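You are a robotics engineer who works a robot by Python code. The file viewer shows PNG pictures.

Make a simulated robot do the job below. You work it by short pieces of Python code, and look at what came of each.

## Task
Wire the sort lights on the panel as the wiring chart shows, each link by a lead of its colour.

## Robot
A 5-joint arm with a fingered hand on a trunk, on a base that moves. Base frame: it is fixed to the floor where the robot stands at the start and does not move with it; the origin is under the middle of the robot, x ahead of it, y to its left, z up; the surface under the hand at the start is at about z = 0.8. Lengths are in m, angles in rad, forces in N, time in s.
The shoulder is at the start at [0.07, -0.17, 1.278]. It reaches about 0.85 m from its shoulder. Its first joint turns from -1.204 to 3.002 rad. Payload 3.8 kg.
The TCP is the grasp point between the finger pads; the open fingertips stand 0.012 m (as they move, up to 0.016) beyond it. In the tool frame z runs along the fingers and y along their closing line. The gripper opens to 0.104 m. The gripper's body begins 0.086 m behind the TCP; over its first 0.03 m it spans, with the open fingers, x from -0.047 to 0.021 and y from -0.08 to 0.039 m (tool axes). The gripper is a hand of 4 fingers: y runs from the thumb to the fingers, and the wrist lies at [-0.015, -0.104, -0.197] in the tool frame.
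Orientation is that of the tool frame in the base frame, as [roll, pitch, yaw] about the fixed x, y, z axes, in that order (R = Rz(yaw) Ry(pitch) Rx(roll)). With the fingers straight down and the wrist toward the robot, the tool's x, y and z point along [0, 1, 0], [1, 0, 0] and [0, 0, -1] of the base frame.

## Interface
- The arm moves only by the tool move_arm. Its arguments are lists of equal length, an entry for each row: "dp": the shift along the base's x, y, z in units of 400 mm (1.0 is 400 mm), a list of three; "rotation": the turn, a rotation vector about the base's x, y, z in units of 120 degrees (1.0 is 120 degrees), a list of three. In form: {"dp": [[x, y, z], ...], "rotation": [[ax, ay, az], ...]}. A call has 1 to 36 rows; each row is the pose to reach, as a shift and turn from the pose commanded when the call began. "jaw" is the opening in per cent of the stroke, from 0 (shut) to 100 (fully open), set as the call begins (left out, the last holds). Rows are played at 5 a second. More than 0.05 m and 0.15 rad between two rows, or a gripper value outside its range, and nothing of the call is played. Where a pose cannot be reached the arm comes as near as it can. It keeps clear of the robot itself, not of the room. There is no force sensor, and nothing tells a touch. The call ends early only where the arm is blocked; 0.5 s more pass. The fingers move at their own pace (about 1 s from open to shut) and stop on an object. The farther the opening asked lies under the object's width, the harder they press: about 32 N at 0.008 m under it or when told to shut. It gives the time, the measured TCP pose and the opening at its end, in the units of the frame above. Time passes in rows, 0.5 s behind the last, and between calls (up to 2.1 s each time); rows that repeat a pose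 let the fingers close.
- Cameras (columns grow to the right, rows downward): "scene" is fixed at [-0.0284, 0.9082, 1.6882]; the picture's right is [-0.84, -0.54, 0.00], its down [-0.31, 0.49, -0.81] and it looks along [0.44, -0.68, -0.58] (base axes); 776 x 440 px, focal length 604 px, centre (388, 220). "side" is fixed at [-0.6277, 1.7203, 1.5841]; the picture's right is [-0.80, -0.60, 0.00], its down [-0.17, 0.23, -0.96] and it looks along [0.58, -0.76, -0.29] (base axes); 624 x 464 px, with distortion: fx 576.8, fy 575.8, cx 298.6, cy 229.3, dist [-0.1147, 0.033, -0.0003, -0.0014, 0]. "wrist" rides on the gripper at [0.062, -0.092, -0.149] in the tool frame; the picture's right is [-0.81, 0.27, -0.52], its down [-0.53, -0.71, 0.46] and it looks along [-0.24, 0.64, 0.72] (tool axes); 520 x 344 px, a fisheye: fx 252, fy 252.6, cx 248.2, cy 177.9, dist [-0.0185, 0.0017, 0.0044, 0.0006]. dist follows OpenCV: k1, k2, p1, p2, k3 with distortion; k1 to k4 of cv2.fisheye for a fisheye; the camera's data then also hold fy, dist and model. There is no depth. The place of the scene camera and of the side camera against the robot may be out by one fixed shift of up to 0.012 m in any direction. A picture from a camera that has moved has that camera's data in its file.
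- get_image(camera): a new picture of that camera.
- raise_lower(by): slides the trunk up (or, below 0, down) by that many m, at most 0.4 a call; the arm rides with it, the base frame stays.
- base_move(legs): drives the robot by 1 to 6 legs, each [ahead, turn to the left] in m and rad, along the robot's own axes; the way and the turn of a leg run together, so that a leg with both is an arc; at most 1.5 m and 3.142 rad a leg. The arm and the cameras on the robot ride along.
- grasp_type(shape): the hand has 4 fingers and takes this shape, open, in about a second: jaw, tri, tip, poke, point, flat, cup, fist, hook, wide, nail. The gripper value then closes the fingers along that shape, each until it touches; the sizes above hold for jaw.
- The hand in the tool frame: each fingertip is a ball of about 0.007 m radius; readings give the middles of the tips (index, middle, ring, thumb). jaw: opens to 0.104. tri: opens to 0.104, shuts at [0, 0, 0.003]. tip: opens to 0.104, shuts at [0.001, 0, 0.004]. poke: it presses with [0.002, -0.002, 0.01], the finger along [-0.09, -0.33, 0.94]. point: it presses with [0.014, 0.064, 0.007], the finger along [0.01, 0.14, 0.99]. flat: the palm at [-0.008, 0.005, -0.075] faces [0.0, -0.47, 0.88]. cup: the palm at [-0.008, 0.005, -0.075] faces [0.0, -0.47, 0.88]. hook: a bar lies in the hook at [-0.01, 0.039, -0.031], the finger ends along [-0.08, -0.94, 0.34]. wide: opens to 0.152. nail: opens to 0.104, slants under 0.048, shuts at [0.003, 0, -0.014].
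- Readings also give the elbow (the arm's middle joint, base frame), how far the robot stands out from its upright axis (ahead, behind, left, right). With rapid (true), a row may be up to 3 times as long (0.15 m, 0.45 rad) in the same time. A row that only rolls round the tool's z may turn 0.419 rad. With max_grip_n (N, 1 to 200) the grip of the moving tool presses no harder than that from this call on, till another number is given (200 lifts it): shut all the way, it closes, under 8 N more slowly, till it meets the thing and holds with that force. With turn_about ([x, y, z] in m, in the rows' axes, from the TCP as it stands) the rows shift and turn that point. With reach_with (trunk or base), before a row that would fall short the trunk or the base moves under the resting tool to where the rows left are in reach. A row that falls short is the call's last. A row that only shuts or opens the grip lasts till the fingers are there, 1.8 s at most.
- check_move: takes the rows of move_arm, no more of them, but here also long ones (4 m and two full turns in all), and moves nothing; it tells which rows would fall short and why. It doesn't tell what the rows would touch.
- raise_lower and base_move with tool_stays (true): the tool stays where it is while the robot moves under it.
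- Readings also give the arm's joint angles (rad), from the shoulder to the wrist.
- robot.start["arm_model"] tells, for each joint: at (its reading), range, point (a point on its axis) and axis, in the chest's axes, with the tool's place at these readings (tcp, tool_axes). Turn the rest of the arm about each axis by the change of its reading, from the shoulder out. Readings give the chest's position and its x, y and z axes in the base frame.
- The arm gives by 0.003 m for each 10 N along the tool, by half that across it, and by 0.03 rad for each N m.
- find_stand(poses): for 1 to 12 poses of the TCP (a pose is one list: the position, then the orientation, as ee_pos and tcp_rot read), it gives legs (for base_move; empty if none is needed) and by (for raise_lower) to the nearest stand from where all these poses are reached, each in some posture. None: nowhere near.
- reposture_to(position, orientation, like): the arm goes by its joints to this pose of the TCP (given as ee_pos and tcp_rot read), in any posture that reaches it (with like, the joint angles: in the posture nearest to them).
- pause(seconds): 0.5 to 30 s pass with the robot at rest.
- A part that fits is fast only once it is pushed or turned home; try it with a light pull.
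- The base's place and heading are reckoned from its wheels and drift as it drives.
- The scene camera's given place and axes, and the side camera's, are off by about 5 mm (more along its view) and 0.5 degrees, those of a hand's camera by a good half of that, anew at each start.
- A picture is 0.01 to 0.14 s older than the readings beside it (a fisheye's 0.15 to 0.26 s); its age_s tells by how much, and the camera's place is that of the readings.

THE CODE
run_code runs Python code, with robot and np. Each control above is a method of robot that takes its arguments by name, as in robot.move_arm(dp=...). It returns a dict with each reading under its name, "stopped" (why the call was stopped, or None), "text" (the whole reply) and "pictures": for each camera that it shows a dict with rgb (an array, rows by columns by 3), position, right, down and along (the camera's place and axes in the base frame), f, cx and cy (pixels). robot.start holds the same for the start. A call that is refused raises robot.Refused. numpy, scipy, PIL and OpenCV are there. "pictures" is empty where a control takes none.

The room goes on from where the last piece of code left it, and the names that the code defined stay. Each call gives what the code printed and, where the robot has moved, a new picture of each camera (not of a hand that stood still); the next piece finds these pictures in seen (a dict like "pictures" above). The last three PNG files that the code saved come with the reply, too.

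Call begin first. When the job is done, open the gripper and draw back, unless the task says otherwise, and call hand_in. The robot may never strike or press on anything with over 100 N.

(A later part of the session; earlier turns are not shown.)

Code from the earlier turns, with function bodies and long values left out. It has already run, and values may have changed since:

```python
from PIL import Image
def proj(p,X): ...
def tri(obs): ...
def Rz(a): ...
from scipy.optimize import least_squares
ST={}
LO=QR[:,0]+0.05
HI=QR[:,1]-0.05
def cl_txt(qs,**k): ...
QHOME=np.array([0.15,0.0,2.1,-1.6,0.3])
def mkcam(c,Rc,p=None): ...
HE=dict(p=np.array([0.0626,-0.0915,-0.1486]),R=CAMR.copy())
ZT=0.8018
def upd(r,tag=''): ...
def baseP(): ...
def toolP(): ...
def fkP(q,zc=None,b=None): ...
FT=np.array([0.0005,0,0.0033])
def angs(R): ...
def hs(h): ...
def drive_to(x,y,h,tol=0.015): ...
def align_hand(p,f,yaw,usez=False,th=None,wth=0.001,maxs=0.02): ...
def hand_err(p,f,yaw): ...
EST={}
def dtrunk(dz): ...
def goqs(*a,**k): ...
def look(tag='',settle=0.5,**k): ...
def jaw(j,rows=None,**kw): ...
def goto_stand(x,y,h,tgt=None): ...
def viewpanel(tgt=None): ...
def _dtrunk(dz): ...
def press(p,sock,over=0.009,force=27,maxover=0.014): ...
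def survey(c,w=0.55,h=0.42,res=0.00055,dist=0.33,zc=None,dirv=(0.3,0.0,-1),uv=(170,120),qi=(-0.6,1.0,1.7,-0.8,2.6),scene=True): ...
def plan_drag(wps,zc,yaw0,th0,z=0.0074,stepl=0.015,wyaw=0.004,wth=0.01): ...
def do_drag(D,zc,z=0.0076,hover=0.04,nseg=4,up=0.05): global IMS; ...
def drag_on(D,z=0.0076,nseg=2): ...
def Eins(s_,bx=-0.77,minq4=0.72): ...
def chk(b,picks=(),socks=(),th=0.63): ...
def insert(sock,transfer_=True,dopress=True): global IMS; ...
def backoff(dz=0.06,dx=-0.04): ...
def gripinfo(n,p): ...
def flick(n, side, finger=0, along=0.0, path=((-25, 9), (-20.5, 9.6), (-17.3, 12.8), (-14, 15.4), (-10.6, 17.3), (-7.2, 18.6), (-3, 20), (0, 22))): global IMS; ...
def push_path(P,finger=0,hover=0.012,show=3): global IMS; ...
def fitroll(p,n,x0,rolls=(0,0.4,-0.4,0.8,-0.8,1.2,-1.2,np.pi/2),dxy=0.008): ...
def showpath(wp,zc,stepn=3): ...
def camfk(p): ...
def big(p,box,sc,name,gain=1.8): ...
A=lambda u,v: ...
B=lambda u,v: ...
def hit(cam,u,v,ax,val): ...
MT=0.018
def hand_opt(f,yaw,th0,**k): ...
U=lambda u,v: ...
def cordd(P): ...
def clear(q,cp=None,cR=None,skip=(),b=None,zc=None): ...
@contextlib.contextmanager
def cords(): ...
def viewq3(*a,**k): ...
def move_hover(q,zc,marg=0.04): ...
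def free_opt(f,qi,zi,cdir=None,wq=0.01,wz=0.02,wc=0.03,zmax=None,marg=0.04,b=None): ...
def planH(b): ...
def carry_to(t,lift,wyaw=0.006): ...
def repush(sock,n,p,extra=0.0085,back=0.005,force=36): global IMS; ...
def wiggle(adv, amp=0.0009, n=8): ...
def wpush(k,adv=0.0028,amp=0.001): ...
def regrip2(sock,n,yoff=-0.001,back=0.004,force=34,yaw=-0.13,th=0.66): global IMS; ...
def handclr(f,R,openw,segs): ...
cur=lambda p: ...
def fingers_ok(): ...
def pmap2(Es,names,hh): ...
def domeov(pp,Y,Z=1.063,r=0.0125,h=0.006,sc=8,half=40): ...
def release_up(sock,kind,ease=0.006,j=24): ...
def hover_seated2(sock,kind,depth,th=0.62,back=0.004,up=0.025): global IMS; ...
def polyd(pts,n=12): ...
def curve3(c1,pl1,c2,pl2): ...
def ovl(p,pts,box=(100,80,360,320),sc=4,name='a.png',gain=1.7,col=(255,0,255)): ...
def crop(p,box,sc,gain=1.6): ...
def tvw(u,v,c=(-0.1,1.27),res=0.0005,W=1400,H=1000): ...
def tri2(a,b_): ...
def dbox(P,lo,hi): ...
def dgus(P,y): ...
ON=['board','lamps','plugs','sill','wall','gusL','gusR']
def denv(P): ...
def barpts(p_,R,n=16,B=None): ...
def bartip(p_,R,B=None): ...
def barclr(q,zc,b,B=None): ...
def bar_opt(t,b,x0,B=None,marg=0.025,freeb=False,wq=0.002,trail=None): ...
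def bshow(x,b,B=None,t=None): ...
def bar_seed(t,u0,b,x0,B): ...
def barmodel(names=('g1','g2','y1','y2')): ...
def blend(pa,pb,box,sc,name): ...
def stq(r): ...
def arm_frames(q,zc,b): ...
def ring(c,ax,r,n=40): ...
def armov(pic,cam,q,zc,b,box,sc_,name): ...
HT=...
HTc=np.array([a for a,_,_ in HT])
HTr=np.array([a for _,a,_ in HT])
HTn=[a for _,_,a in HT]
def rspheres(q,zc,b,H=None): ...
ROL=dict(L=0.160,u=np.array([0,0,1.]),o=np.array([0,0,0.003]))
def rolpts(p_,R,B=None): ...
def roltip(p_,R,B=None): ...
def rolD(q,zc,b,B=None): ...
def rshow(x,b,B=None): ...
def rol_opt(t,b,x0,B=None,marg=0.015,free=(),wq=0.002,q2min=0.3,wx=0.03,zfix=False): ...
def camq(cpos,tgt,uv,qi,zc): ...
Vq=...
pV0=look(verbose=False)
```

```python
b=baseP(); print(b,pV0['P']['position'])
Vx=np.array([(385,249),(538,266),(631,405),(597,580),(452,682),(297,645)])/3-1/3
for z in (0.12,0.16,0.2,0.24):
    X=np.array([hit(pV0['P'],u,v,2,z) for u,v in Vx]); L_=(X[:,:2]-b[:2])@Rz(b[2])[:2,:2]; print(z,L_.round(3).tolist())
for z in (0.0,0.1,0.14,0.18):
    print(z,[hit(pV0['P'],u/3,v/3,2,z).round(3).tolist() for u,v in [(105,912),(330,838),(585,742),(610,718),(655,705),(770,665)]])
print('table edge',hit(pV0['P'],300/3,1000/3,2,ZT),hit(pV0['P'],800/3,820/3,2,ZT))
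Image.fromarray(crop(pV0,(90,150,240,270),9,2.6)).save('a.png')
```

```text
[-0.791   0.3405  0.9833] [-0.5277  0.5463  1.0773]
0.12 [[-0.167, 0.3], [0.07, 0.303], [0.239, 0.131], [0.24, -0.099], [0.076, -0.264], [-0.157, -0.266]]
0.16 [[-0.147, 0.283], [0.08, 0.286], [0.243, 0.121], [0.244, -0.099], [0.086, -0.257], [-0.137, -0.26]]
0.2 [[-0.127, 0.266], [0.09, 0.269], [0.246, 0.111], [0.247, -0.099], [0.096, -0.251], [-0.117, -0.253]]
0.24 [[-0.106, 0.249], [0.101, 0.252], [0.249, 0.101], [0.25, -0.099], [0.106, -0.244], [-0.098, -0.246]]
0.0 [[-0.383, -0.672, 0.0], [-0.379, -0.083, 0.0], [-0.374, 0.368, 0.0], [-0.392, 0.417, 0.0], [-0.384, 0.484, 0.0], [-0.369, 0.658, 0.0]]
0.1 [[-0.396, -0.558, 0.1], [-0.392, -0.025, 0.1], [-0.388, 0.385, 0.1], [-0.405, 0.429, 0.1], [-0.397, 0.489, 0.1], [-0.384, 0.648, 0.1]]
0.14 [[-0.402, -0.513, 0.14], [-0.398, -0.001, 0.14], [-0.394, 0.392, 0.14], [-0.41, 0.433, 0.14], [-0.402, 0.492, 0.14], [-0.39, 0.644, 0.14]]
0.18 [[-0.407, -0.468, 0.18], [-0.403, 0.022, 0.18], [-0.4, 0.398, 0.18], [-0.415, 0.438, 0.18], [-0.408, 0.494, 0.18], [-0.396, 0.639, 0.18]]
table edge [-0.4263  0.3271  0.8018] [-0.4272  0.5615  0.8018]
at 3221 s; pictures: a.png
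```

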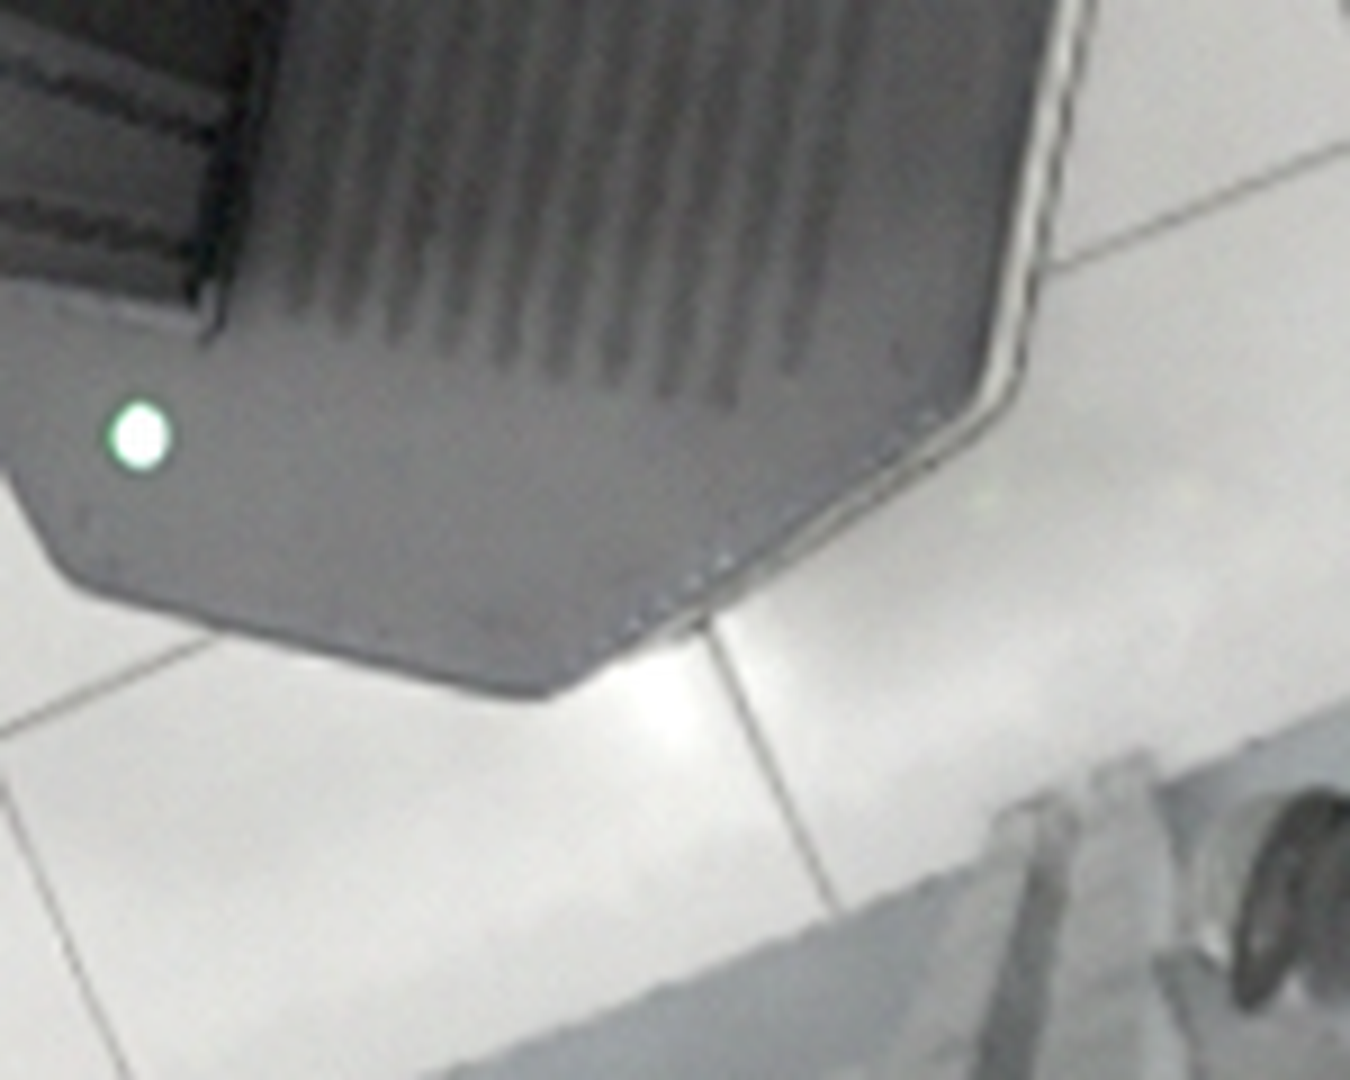

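```python
def chain(pts,b,x0,z=0.002,**k):
    out=[];x=np.array(x0,float)
    for t in pts:
        x,bb,c_=rol_opt(np.r_[t[:2],ZT+(t[2] if len(t)>2 else z)],b,x,**k); out.append(x); print('  ',rshow(x,bb)[22:])
    return out
for b in [(-0.672,0.2,0.85),(-0.672,0.3,0.85)]:
    print(b); chain([(0.145,0.16),(0.179,-0.005),(0.09,-0.02),(0.09,0.11),(0.145,0.16),(0.2,0.26),(0.22,0.31),(0.22,0.36),(0.22,0.42)],np.array(b),[1.2,0.75,0.4,-1.3,0.7,1.25],wq=3e-4,q2min=0.25)
```

```text
(-0.672, 0.2, 0.85)
   q [ 1.01  0.76  0.46 -1.26  0.71] zc 1.299 tip [0.145 0.16  0.804] wr [0.107 0.194 1.176] y [ 0.86 -0.48 -0.15] z [-0.17  0.01 -0.99] | flange-sill 15 fore-board 19 pip-wall 28 | rol-wall 68
   q [ 0.99  0.97  0.26 -1.07  0.92] zc 1.298 tip [ 0.179 -0.005  0.804] wr [0.107 0.053 1.168] y [ 0.65 -0.75 -0.04] z [-0.02  0.03 -1.  ] | fore-board 16 cam-sill 18 pip-wall 29 | rol-wall 57
   q [ 0.96  1.    0.25 -1.43  1.31] zc 1.309 tip [ 0.09  -0.02   0.804] wr [0.103 0.032 1.175] y [ 0.17 -0.97 -0.15] z [-0.13  0.13 -0.98] | flange-board 15 cam-sill 19 ring2-gusR 23 | rol-board 25
   q [ 0.87  0.83  0.59 -1.67  1.4 ] zc 1.308 tip [0.09  0.11  0.804] wr [0.1   0.161 1.176] y [ 0.27 -0.95 -0.16] z [-0.15  0.12 -0.98] | flange-board 15 cam-sill 19 flange-lamps 28 | rol-board 25
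   q [ 0.89  0.76  0.57 -1.34  1.06] zc 1.323 tip [0.145 0.16  0.804] wr [0.096 0.194 1.174] y [ 0.7  -0.7  -0.12] z [-0.1   0.08 -0.99] | cam-sill 15 fore-board 15 fore-lamps 32 | rol-wall 79
   q [ 1.05  0.68  0.25 -0.91  0.97] zc 1.343 tip [0.2   0.26  0.804] wr [0.094 0.227 1.163] y [ 0.83 -0.54 -0.1 ] z [ 0.03  0.22 -0.98] | fore-board 13 pip-wall 13 cam-sill 14 | rol-wall 40
   q [ 1.1   0.65  0.25 -0.92  1.09] zc 1.315 tip [0.218 0.31  0.806] wr [0.097 0.247 1.156] y [ 0.8  -0.59 -0.13] z [ 0.08  0.31 -0.95] | fore-board 5 pip-wall 6 cam-sill 8 | rol-gusL 14
   q [ 1.16  0.61  0.25 -0.93  1.05] zc 1.290 tip [0.217 0.359 0.808] wr [0.097 0.277 1.154] y [ 0.83 -0.54 -0.14] z [ 0.07  0.35 -0.93] | fore-board 2 pip-wall 4 cam-sill 9 | rol-gusL 23
   q [ 1.33  0.48  0.25 -0.86  0.2 ] zc 1.220 tip [0.216 0.419 0.811] wr [0.083 0.363 1.158] y [0.97 0.23 0.11] z [ 0.1   0.05 -0.99] | fore-board 2 ring2-wall 7 fore-lamps 18 | rol-wall 25
(-0.672, 0.3, 0.85)
   q [ 0.97  0.88  0.39 -1.23  0.81] zc 1.305 tip [0.145 0.16  0.804] wr [0.11  0.218 1.173] y [ 0.75 -0.65 -0.11] z [-0.15 -0.01 -0.99] | flange-sill 15 fore-board 18 pip-wall 35 | rol-wall 70
   q [ 1.06  1.15  0.25 -1.15  0.98] zc 1.228 tip [ 0.179 -0.005  0.805] wr [0.098 0.062 1.166] y [ 0.46 -0.89 -0.02] z [ 0.05  0.05 -1.  ] | fore-board 8 cam-sill 14 fore-lamps 24 | rol-wall 62
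   q [ 1.14  1.19  0.25 -1.33  0.62] zc 1.205 tip [ 0.09  -0.02   0.804] wr [0.093 0.04  1.175] y [ 0.6  -0.79 -0.16] z [-0.21  0.04 -0.98] | flange-board 14 cam-sill 26 flange-lamps 29 | rol-board 27
   q [ 0.93  0.95  0.28 -1.45  1.37] zc 1.327 tip [0.09  0.11  0.804] wr [0.103 0.162 1.175] y [ 0.17 -0.97 -0.15] z [-0.13  0.13 -0.98] | flange-board 15 cam-sill 19 flange-lamps 28 | rol-board 25
   q [ 0.87  0.88  0.47 -1.35  1.2 ] zc 1.319 tip [0.145 0.16  0.804] wr [0.103 0.218 1.172] y [ 0.49 -0.87 -0.09] z [-0.06  0.07 -1.  ] | cam-sill 15 fore-board 15 fore-lamps 32 | rol-board 78
   q [ 0.97  0.76  0.25 -0.9   0.97] zc 1.358 tip [0.2   0.26  0.804] wr [0.096 0.266 1.164] y [ 0.8  -0.6  -0.05] z [ 0.03  0.13 -0.99] | fore-board 15 pip-wall 15 cam-sill 15 | rol-wall 40
   q [ 1.    0.73  0.25 -0.89  1.1 ] zc 1.346 tip [0.219 0.31  0.804] wr [0.097 0.287 1.158] y [ 0.75 -0.66 -0.08] z [ 0.1   0.22 -0.97] | fore-board 9 cam-sill 9 pip-wall 9 | rol-gusL 13
   q [ 1.05  0.69  0.25 -0.89  1.09] zc 1.334 tip [0.219 0.36  0.805] wr [0.097 0.317 1.157] y [ 0.78 -0.62 -0.1 ] z [ 0.09  0.27 -0.96] | fore-board 7 pip-wall 8 cam-sill 8 | rol-wall 22
   q [ 1.11  0.64  0.25 -0.92  1.08] zc 1.310 tip [0.218 0.42  0.806] wr [0.097 0.353 1.155] y [ 0.8  -0.58 -0.13] z [ 0.08  0.32 -0.94] | fore-board 4 pip-wall 6 cam-sill 8 | rol-wall 23
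at 3221 s; pictures: none, as the robot has not moved
```

```python
goqs([np.array(QHOME)])
for b in [baseP(),(-0.79,0.34,1.15),(-0.85,0.3,1.1),(-0.85,0.3,0.9),(-0.85,0.8,0.4),(-0.85,0.7,0.6)]:
    print(np.round(b,2))
    for yw in ((np.pi,) if b[1]<0.5 else (0,)):
        for f,th in [((-0.281,0.517,0.835),0),((-0.345,0.447,0.816),0),((-0.41,0.447,0.816),0),((-0.28,0.447,0.98),0)]:
            h=hand_opt(f,yw,th,wth=0.002,b=np.array(b),zmax=1.44,mt=0.005,thr=(-0.9,0.66)); print('  ',f,hs(h))
```

```text
[-0.79  0.34  0.98]
   (-0.281, 0.517, 0.835) q [-0.25  0.29  1.47 -0.3  -0.63] zc 1.440 err [-0.  0. -0.] dyaw -0.00 th -0.73 roll 0.00
   (-0.345, 0.447, 0.816) q [-0.84  1.4   2.39 -0.73  0.72] zc 1.209 err [-0.  -0.2  1.5] dyaw 0.00 th -0.38 roll -0.01
   (-0.41, 0.447, 0.816) q [-0.74  0.55  2.46 -0.91 -0.23] zc 1.240 err [-0.9 -0.   2.3] dyaw 0.00 th -0.54 roll -0.00
   (-0.28, 0.447, 0.98) q [-0.78  1.4   2.23 -0.63  0.65] zc 1.379 err [-0. -0.  0.] dyaw 0.00 th -0.49 roll -0.00
[-0.79  0.34  1.15]
   (-0.281, 0.517, 0.835) q [-0.73  1.28  2.22 -0.78  0.62] zc 1.239 err [-0.1  0.  -0. ] dyaw 0.00 th -0.54 roll -0.00
   (-0.345, 0.447, 0.816) q [-0.97  1.28  2.05 -0.32  0.86] zc 1.299 err [ 0.  -0.   0.4] dyaw 0.00 th -0.13 roll -0.00
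   (-0.41, 0.447, 0.816) q [-1.    1.15  2.26 -0.52  0.73] zc 1.282 err [ 0.  -0.   0.4] dyaw 0.00 th -0.13 roll -0.00
   (-0.28, 0.447, 0.98) q [-0.9   1.33  2.07 -0.59  0.76] zc 1.440 err [-0.4  4.7 -4. ] dyaw -0.03 th -0.40 roll 0.11
[-0.85  0.3   1.1 ]
   (-0.281, 0.517, 0.835) q [-0.15  0.41  1.3  -0.27 -0.47] zc 1.440 err [-0. -0. -0.] dyaw -0.00 th -0.74 roll -0.00
   (-0.345, 0.447, 0.816) q [-0.82  1.4   2.15 -0.57  0.8 ] zc 1.239 err [-0.  -0.2  1.6] dyaw 0.00 th -0.39 roll -0.01
   (-0.41, 0.447, 0.816) q [-0.86  1.4   2.35 -0.73  0.84] zc 1.221 err [-0.  -0.1  1. ] dyaw 0.00 th -0.33 roll -0.01
   (-0.28, 0.447, 0.98) q [-0.76  1.4   2.   -0.51  0.72] zc 1.399 err [-0. -0.  0.] dyaw 0.00 th -0.51 roll -0.00
[-0.85  0.3   0.9 ]
   (-0.281, 0.517, 0.835) q [ 0.    0.2   1.19 -0.19 -0.86] zc 1.440 err [-0.1  0.   1. ] dyaw -0.01 th -0.86 roll 0.00
   (-0.345, 0.447, 0.816) q [-0.26  0.24  1.47 -0.27 -0.71] zc 1.433 err [-0.5  0.1  7.8] dyaw -0.04 th -0.75 roll -0.00
   (-0.41, 0.447, 0.816) q [-0.43  0.35  2.46 -1.07 -0.64] zc 1.184 err [-1.   0.   0.9] dyaw 0.00 th -0.78 roll -0.00
   (-0.28, 0.447, 0.98) q [-0.29  0.5   1.88 -0.58 -0.57] zc 1.440 err [-0.1 -0.1 -0. ] dyaw -0.01 th -0.90 roll -0.00
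[-0.85  0.8   0.4 ]
   (-0.281, 0.517, 0.835) q [ 0.13  0.66  1.73 -1.96  1.9 ] zc 1.246 err [-0. -0.  0.] dyaw 0.00 th 0.14 roll 0.00
   (-0.345, 0.447, 0.816) q [-0.03  0.6   1.31 -1.52  1.91] zc 1.389 err [-0. -0.  0.] dyaw -0.00 th -0.00 roll 0.00
   (-0.41, 0.447, 0.816) q [-0.22  0.59  1.44 -1.49  2.02] zc 1.413 err [-0. -0.  0.] dyaw -0.00 th -0.00 roll 0.00
   (-0.28, 0.447, 0.98) q [-0.21  0.81  1.7  -1.45  2.33] zc 1.440 err [ 0.  0. -0.] dyaw -0.00 th 0.48 roll -0.00
[-0.85  0.7   0.6 ]
   (-0.281, 0.517, 0.835) q [ 0.09  0.58  1.56 -1.96  2.03] zc 1.319 err [-0. -0.  0.] dyaw 0.00 th 0.03 roll 0.00
   (-0.345, 0.447, 0.816) q [-0.11  0.54  1.29 -1.54  2.13] zc 1.430 err [-0. -0.  0.] dyaw -0.00 th -0.00 roll 0.00
   (-0.41, 0.447, 0.816) q [-0.3   0.52  1.51 -1.59  2.23] zc 1.429 err [ 0. -0.  0.] dyaw -0.00 th -0.00 roll 0.00
   (-0.28, 0.447, 0.98) q [-0.34  0.82  1.84 -1.63  2.58] zc 1.440 err [-0.  0. -0.] dyaw -0.00 th 0.50 roll -0.00
at 3225 s; pictures: scene, wrist, side
```

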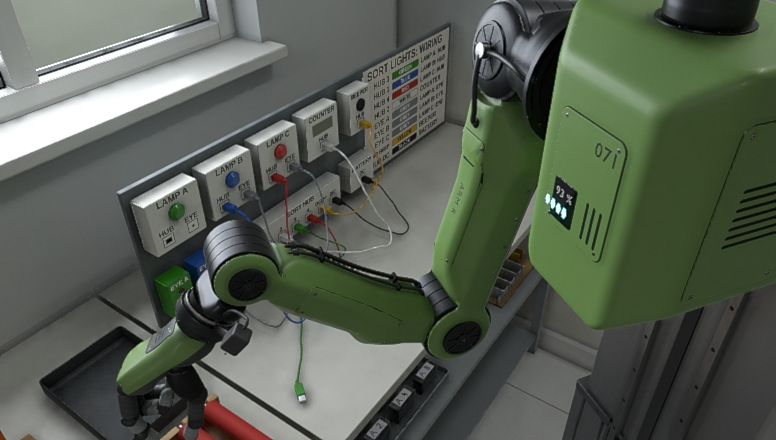

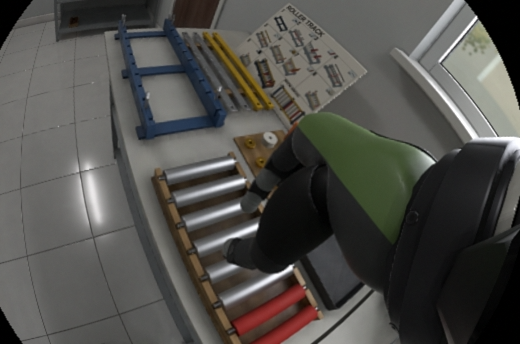

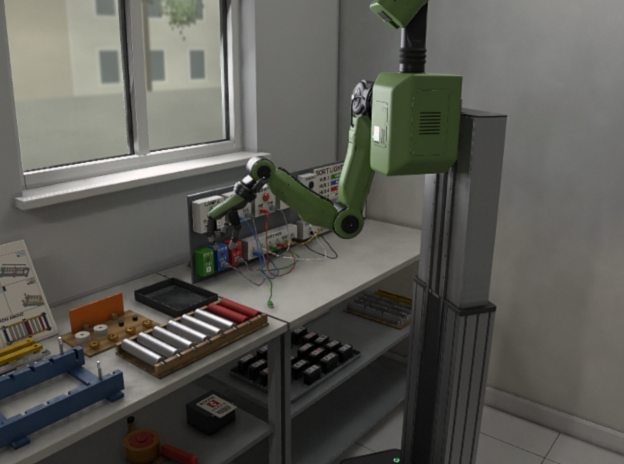

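```python
p=goto_stand(-0.85,0.8,0.4,tgt=[-0.03,0.3,0.9])
upd(robot.grasp_type(shape='jaw'),'shape'); jaw(38,rows=4)
fR=np.array([-0.281+0.004,0.5167,0.835]); hR=hand_opt(fR,0,0.12,wth=0.01,zmax=1.40,mt=0.005); print(hs(hR))
move_hover(hR['q'],hR['zc']+0.09,marg=0.03); p=look(); pR0=p
def rolmodel(c,d=(1,0,0),L=0.16):
    d=np.array(d,float); c=np.array(c); O=[]
    for s_ in (-L/2,L/2): O+=list(ring(c+s_*d,d,0.015,36))+list(ring(c+(s_+np.sign(s_)*0.0115)*d,d,0.003,12))
    return O
ovl(p,rolmodel([-0.282,0.5167,0.835])+rolmodel([-0.282,0.568,0.835]),box=(0,60,400,344),sc=3,name='a.png');
```

```text
path [(0.23, 'tip'), (0.275, 'ring')] ends (0.277, 'ring') (0.275, 'ring')
base [-0.8479  0.8005  0.3971] t 3236.5
view q [-0.12  1.03  1.04  0.1  -1.14] tcp [-0.126  0.323  1.075] cam [-0.31   0.296  1.078] pix [169. 100.] [(0.227, 'palm2'), (0.053, 'tip'), (1.007, 'cam')]
  path [(0.111, 'tip'), (0.037, 'tip')] ends (0.357, 'fore') (0.053, 'tip')
loc n=25 med=0.06 max=0.16 dcam [-11.6  -6.3  -1. ] seg [-0.8315 -0.0336 -0.059 ]
base [-0.8529  0.8009  0.3844]
q [ 0.13  0.68  1.79 -1.96  1.92] zc 1.224 err [-0.  -0.1  0. ] dyaw 0.00 th 0.21 roll 0.01
  path [(0.127, 'tip'), (0.042, 'tip')] ends (0.06, 'tip') (0.157, 'tip')
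loc n=7 med=0.11 max=0.25 dcam [ 0.2 -0.4  0.6] seg [-0.8312 -0.0339 -0.0587]
at 3257 s; pictures: scene, wrist, side, a.png
```

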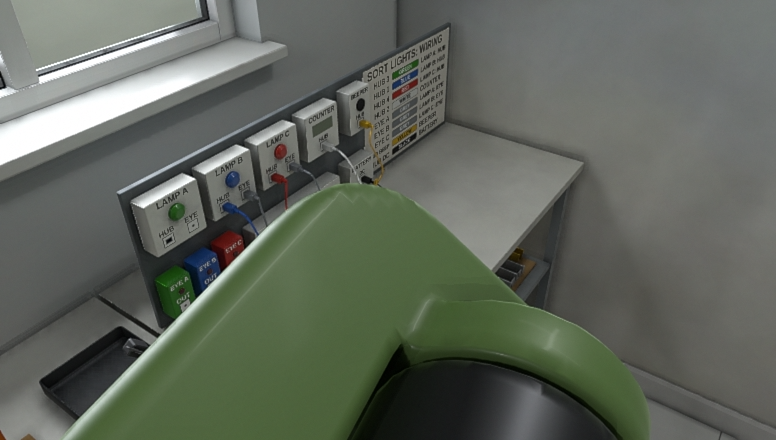

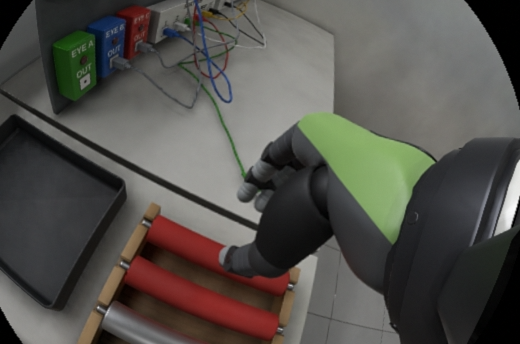

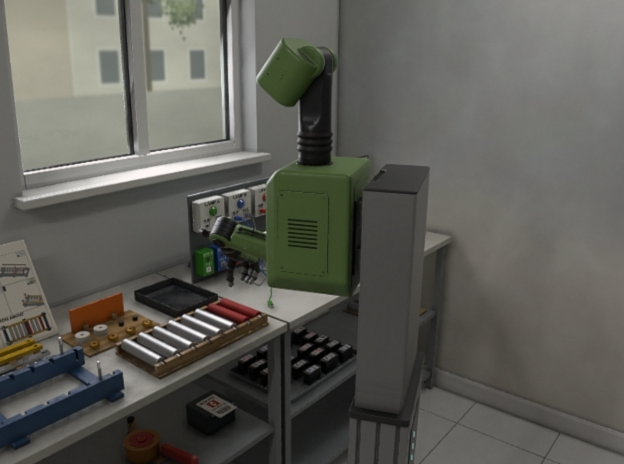

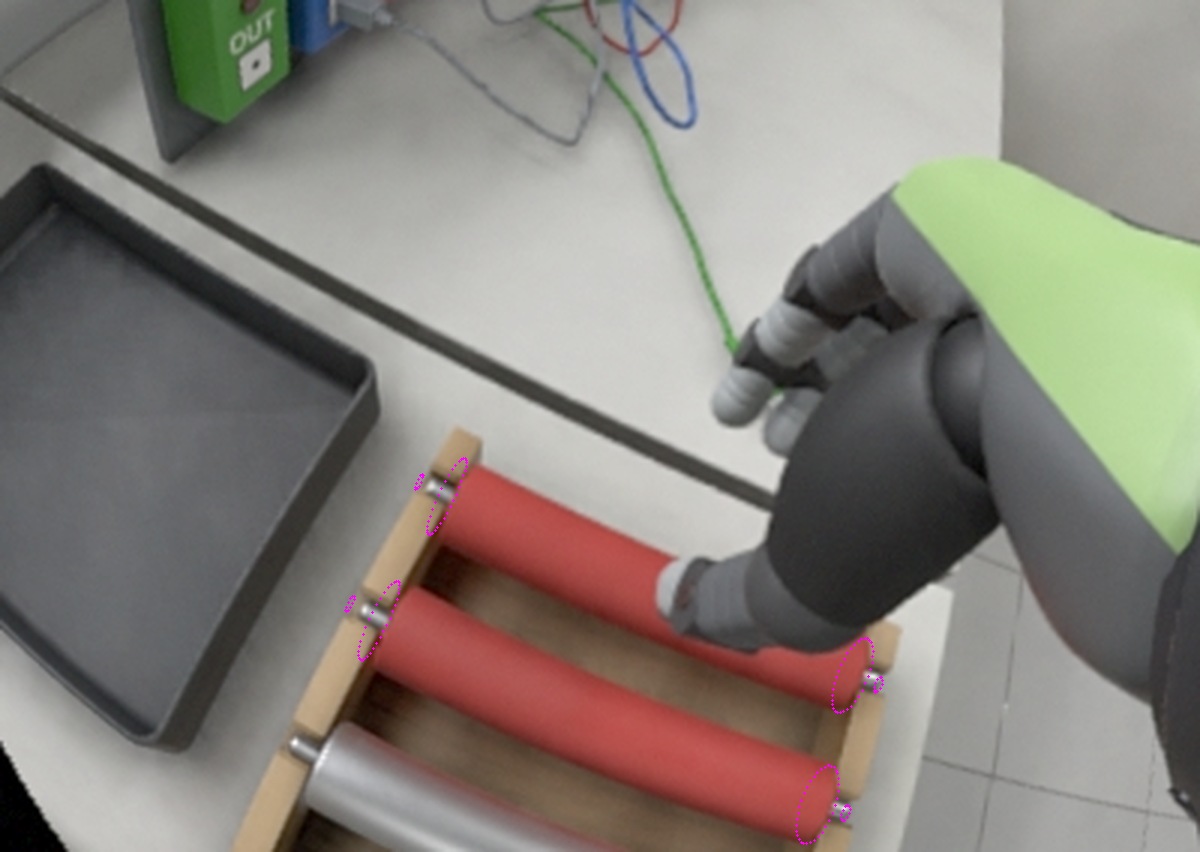

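```python
import inspect,time
print(FT,MT,ST['q'],ST['cp'],toolP(),EST)
```

```text
[0.0005 0.     0.0033] 0.018 [ 0.127  0.675  1.789 -1.955  1.923] [-0.0726  0.8326  1.3141] (array([-0.2806,  0.5167,  0.9265]), array([[ 0.9773,  0.0025,  0.2117],
       [ 0.001 , -1.    ,  0.0069],
       [ 0.2117, -0.0065, -0.9773]])) {'tp': array([-0.2804,  0.5165,  0.927 ]), 'tR': array([[ 0.9772,  0.0031,  0.2119],
       [ 0.0014, -0.9999,  0.0076],
       [ 0.2119, -0.0072, -0.9773]]), 'k': 6.0, 'seg': 88}
at 3257 s; pictures: none, as the robot has not moved
```

```python
p=look()
Image.fromarray(np.vstack([crop(p,(0,0,520,344),2)])).save('a.png')
r=robot.get_image(camera='scene'); Image.fromarray(r['pictures']['scene']['rgb']).resize((1552,880),Image.LANCZOS).save('b.png')
r=robot.get_image(camera='side'); Image.fromarray(r['pictures']['side']['rgb']).resize((1248,928),Image.LANCZOS).save('c.png')
print(r['text'])
```

```text
loc n=7 med=0.12 max=0.24 dcam [-0.2 -0.4  0.3] seg [-0.8312 -0.0341 -0.0586]
taken
at 3257 s; pictures: scene, wrist, side, a.png, b.png, c.png
```

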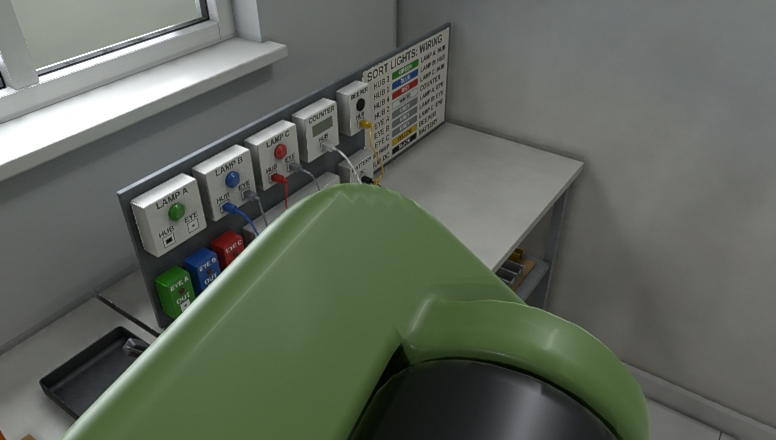

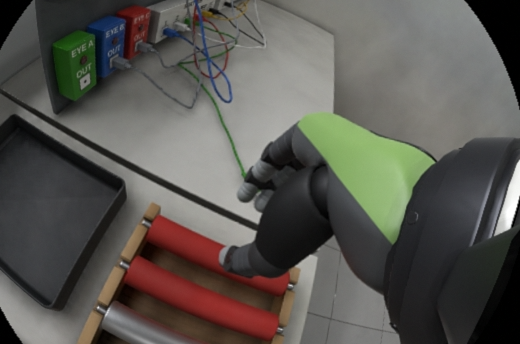

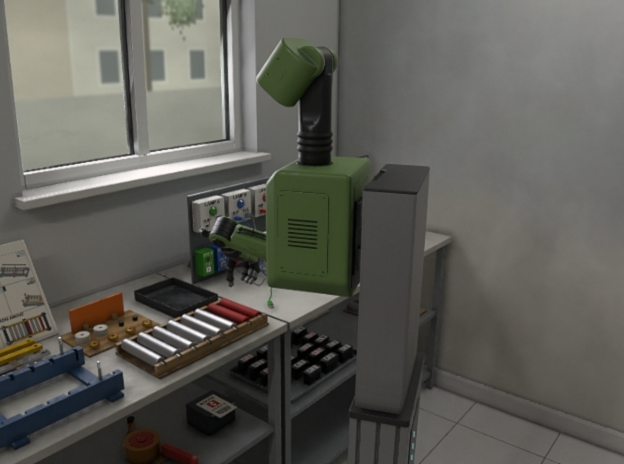

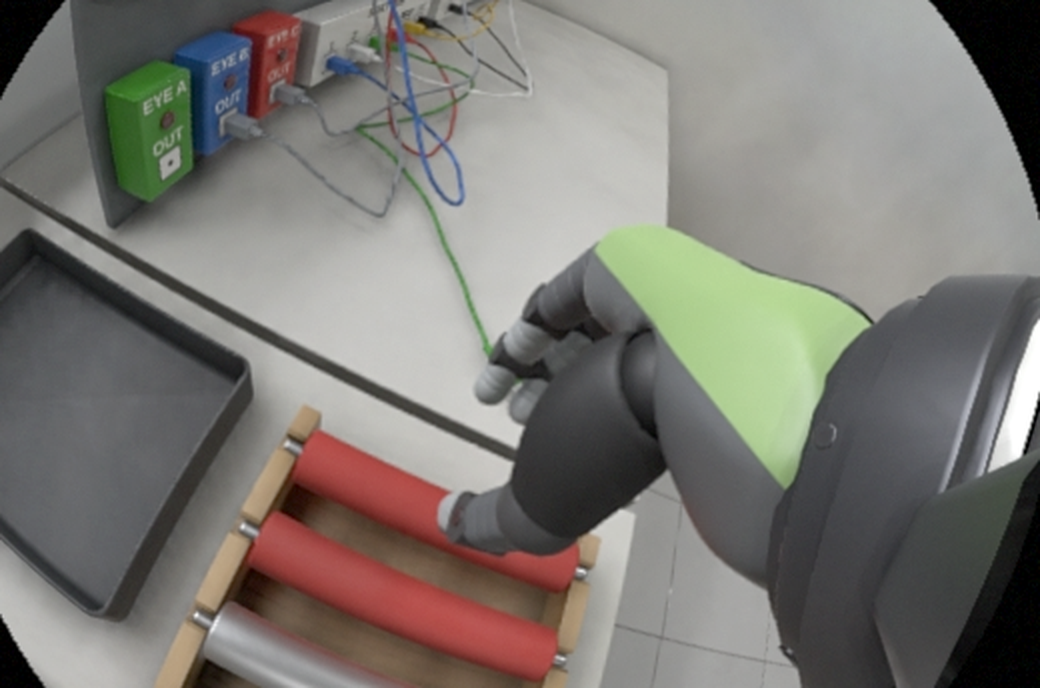

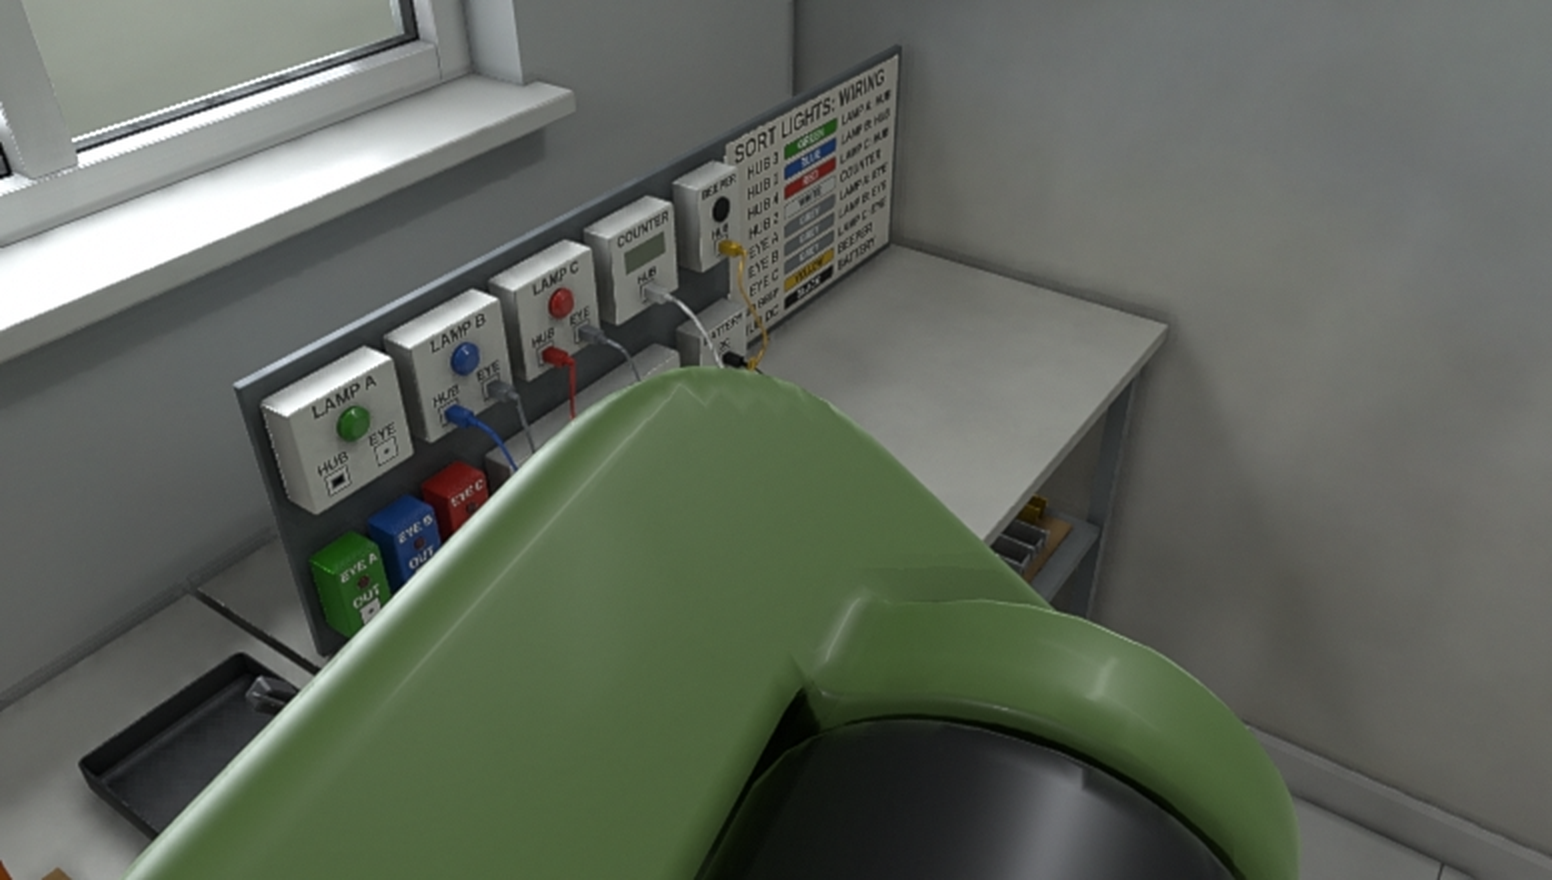

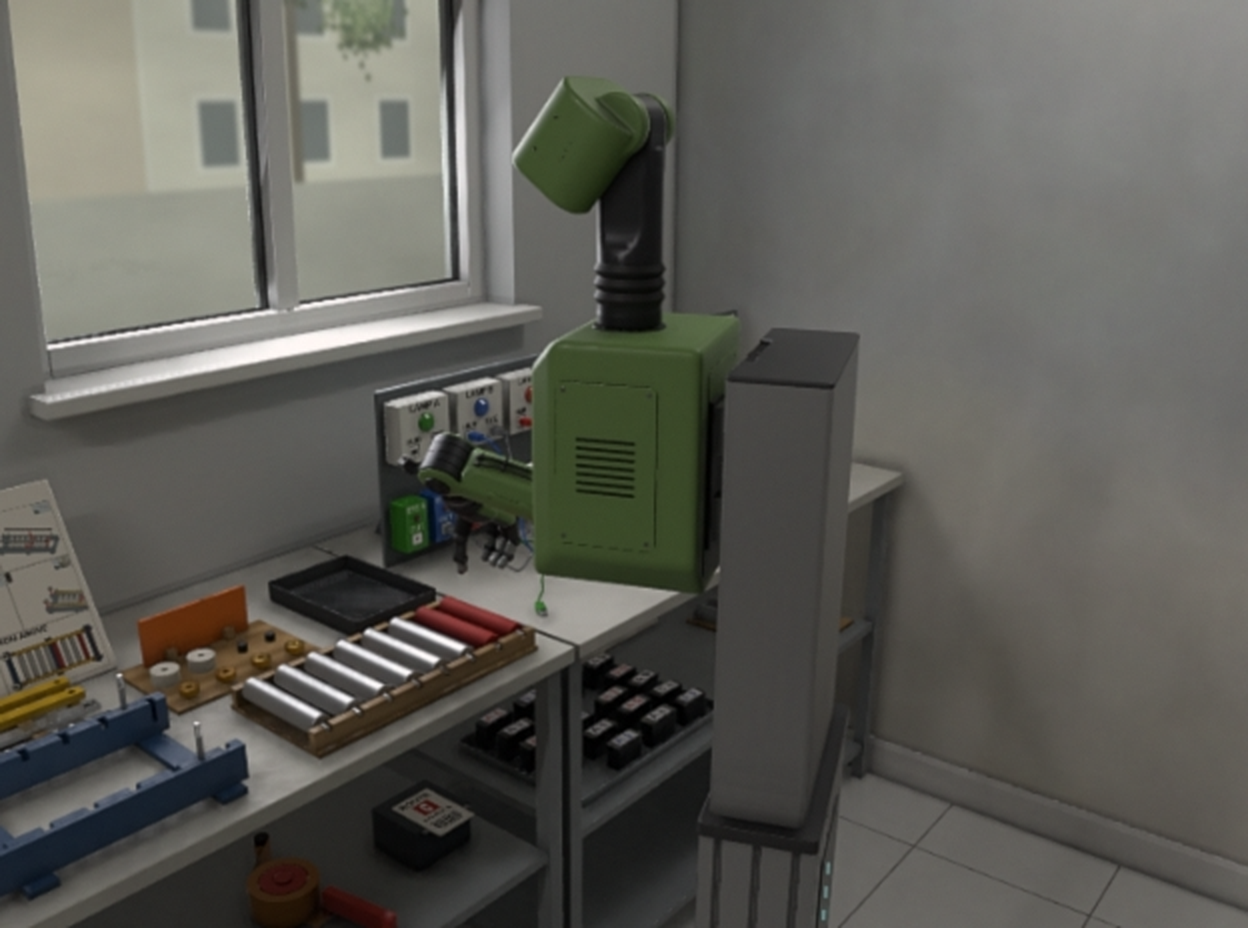

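```python
pR0=p
ims=[ovl(p,rolmodel((-0.286,0.5167,0.835),L=0.157)+rolmodel((-0.286,0.568,0.835),L=0.157),box=(100,190,330,344),sc=6,name='a.png')]
print(ST['r'].keys())
print(ST['r']['text'])
```

```text
dict_keys(['stopped', 'text', 'time_s', 'ee_pos', 'tcp_rot', 'grip_width', 'shape', 'fingertips', 'joint angles', 'elbow', 'trunk travel left (down, up)', 'robot x, y, heading', 'stands out', 'chest position', 'chest axes'])
time_s: 3257.4
ee_pos: [0.519, 0.5809, 0.9273]
tcp_rot: [-3.135, -0.214, 0.06]
grip_width: 0.039
shape: jaw
fingertips: [[0.0058, 0.0259, 0.0041], [-0.0103, 0.0265, 0.0042], [-0.0272, 0.0265, 0.0009], [-0.0006, -0.0265, 0.004]]
joint angles: [0.127, 0.675, 0.0, 1.789, 0.0, -1.953, 1.923]
elbow: [0.2126, 0.5439, 1.0549]
trunk travel left (down, up): [-0.766, 0.174]
robot x, y, heading: [-0.071, 0.8341, 0.442]
stands out: [0.508, 0.272, 0.309, 0.534]
chest position: [-0.0726, 0.8325, 1.3141]
chest axes: [[0.9032, 0.4291, 0.0], [-0.4291, 0.9032, 0.0002], [0.0001, -0.0002, 1.0]]
at 3257 s; pictures: a.png
```

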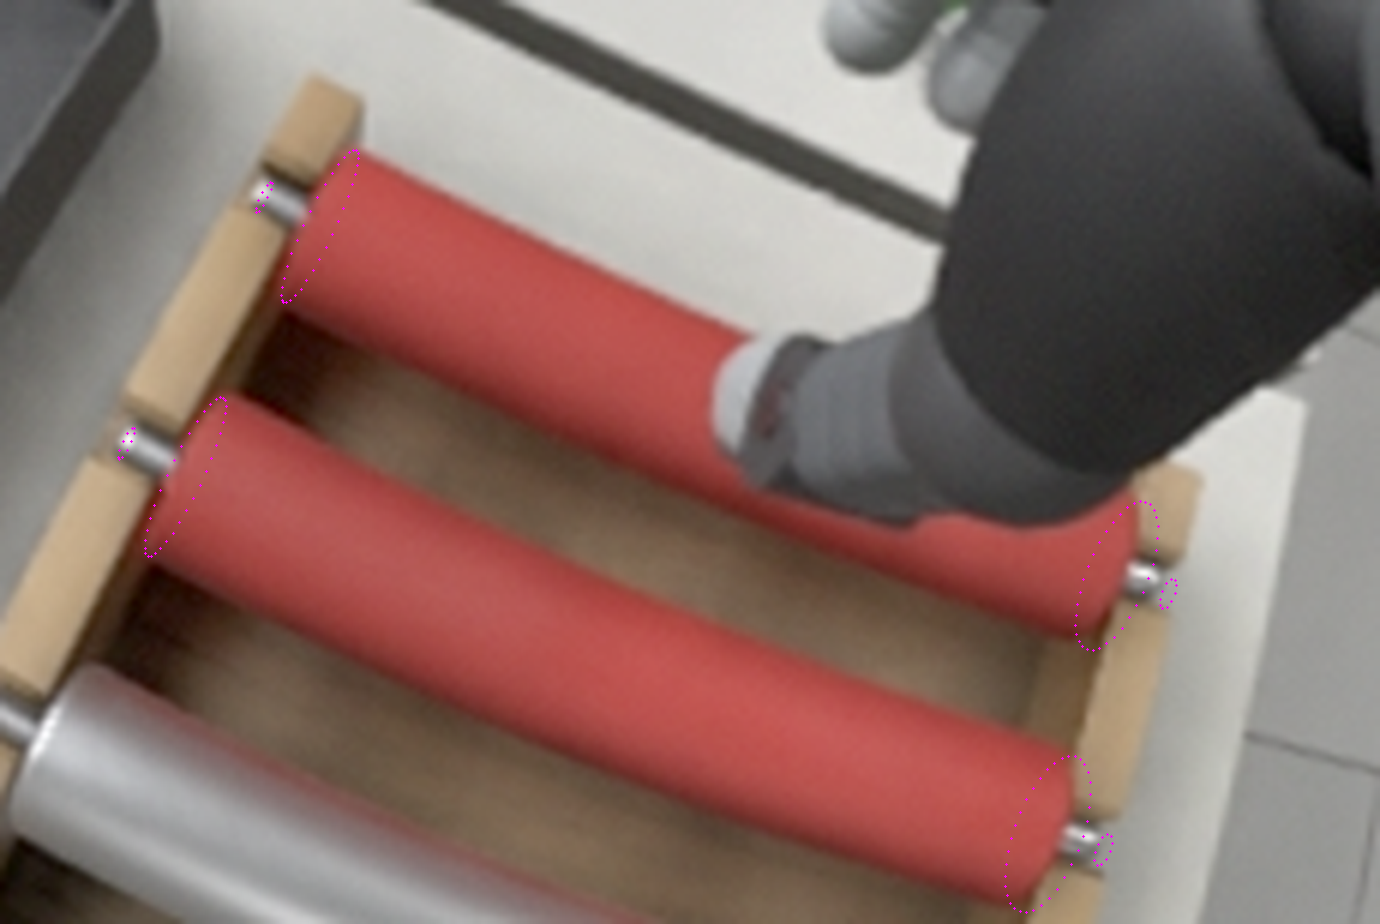

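```python
dtrunk(-0.05); p=look(); pR1=p
ovl(p,rolmodel((-0.284,0.5167,0.835),L=0.153)+rolmodel((-0.284,0.568,0.835),L=0.153),box=(80,170,350,344),sc=6,name='a.png'); print(p['tp'],angs(p['tR']))
```

```text
loc n=5 med=0.03 max=0.07 dcam [-0.1 -0.5 -0.1] seg [-0.8313 -0.0341 -0.0586]
[-0.28    0.5157  0.8769] (np.float64(0.0024653218612195513), np.float64(0.21346926021442883), np.float64(0.00697416226097665))
at 3259 s; pictures: scene, wrist, side, a.png
```

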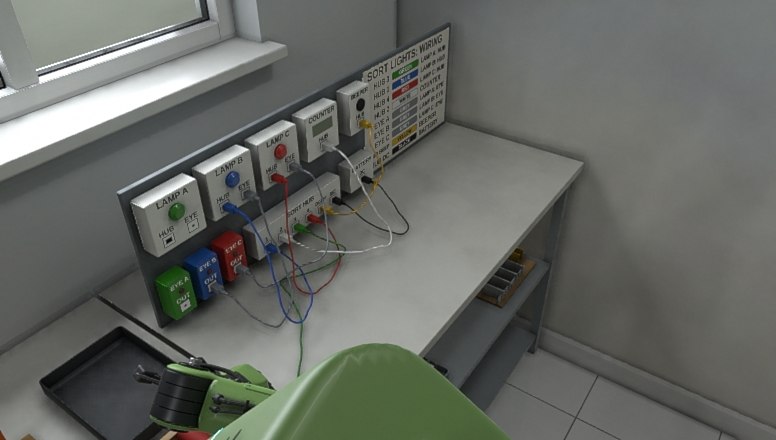

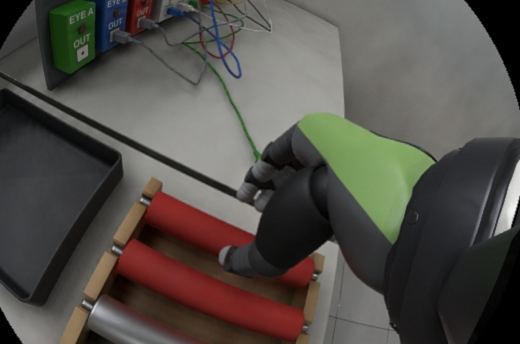

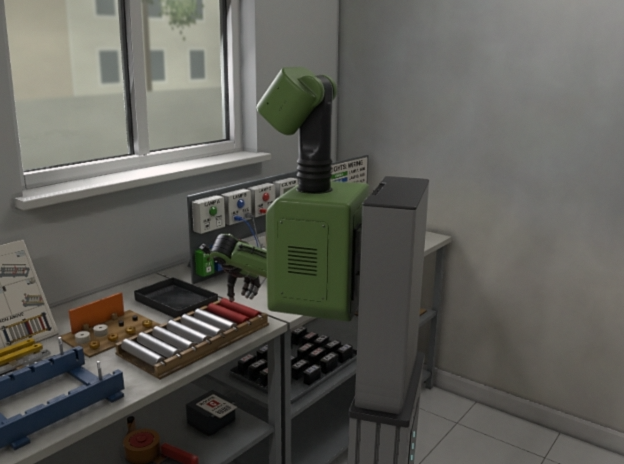

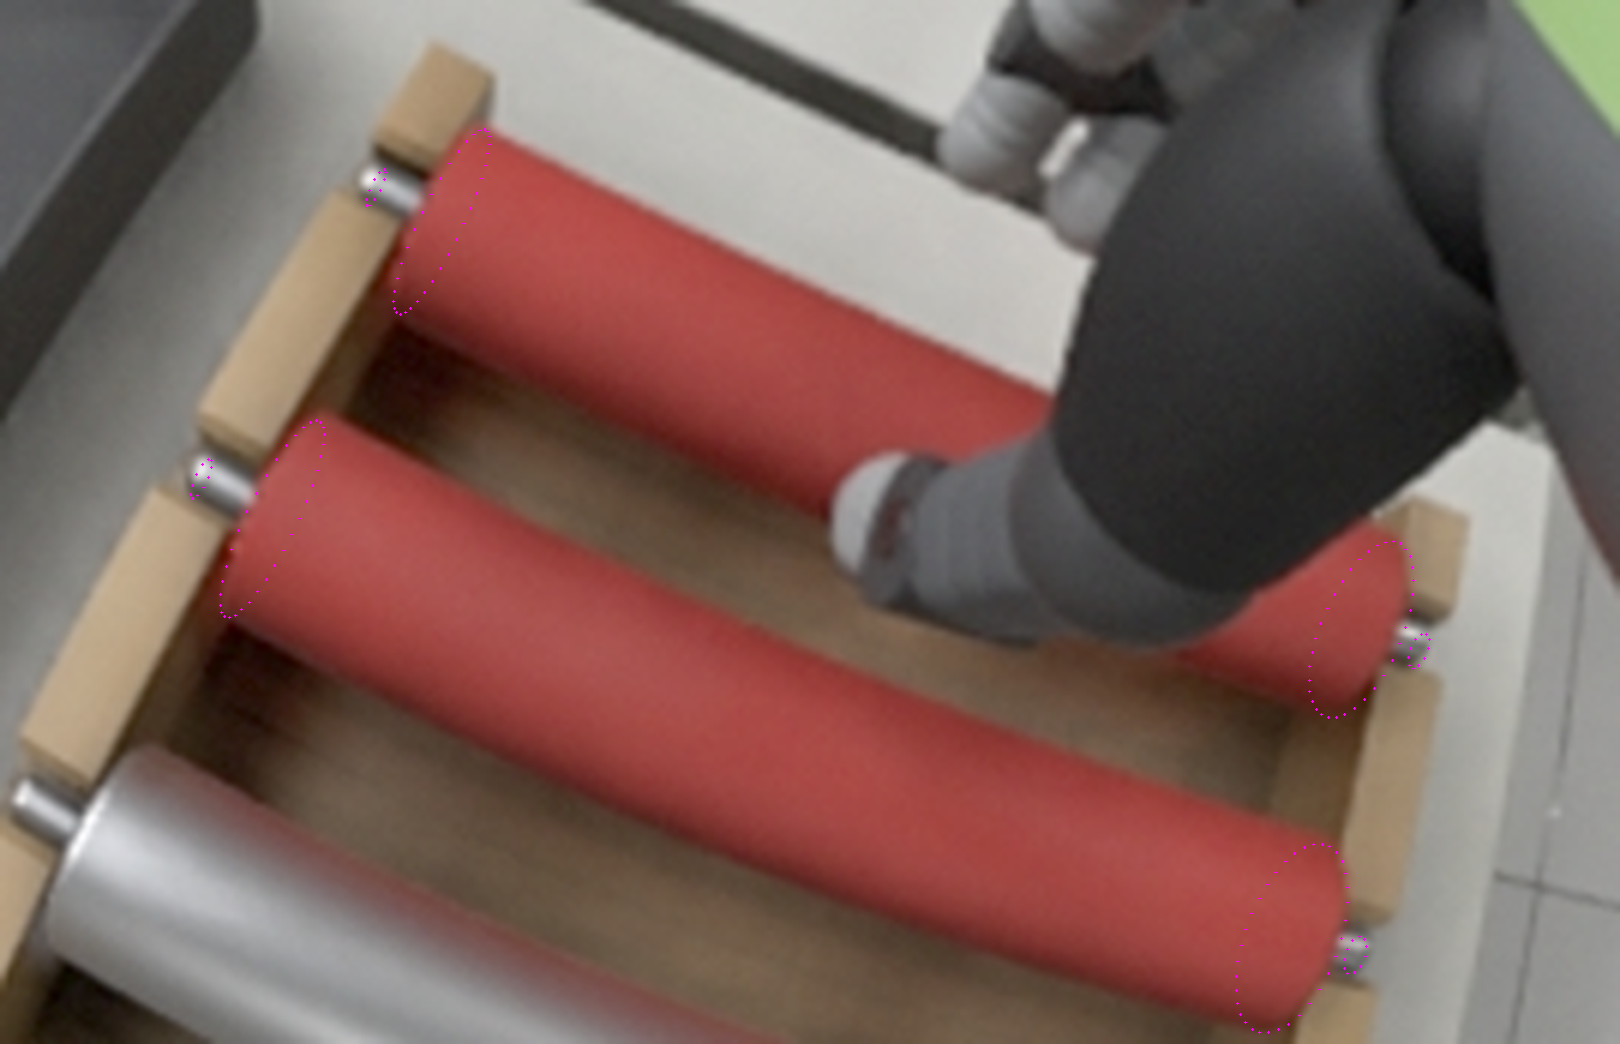

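```python
print(tri([(pR0['P'],np.array([143.2,222.0])),(pR1['P'],np.array([141.8,200.7]))]))
print(tri([(pR0['P'],np.array([291.7,286.2])),(pR1['P'],np.array([315.8,276.5]))]))
RHOME=np.array([-0.284,0.5167,0.835])
f=np.array([-0.282,0.5167,0.8345]); hz=(p['tp']+p['tR']@FT-f)[2]
align_hand(p,f+[0,0,hz],0.0,wth=0.015); dtrunk(0.02-hz); p=look(); print(hand_err(p,f,0))
a=ovl(p,rolmodel(RHOME,L=0.153),box=(80,140,380,344),sc=4,name='a.png')
```

```text
(array([-0.1946,  0.5152,  0.8313]), [array([0., 0.]), array([-0.,  0.])])
(array([-0.3746,  0.513 ,  0.8298]), [array([-0.1, -0.1]), array([0. , 0.1])])
  align d [-3.2  1.   0. ] dR [-7. -0. -2.] dz 0.0 left [6. 1. 1.]
loc n=3 med=0.05 max=0.06 dcam [ 0.1 -0.5  0.4] seg [-0.8313 -0.0341 -0.0586]
err(along,left,up) [-0.3  0.  19.6] dyaw 0.003 th 0.21 roll 0.004
at 3261 s; pictures: scene, wrist, side, a.png
```

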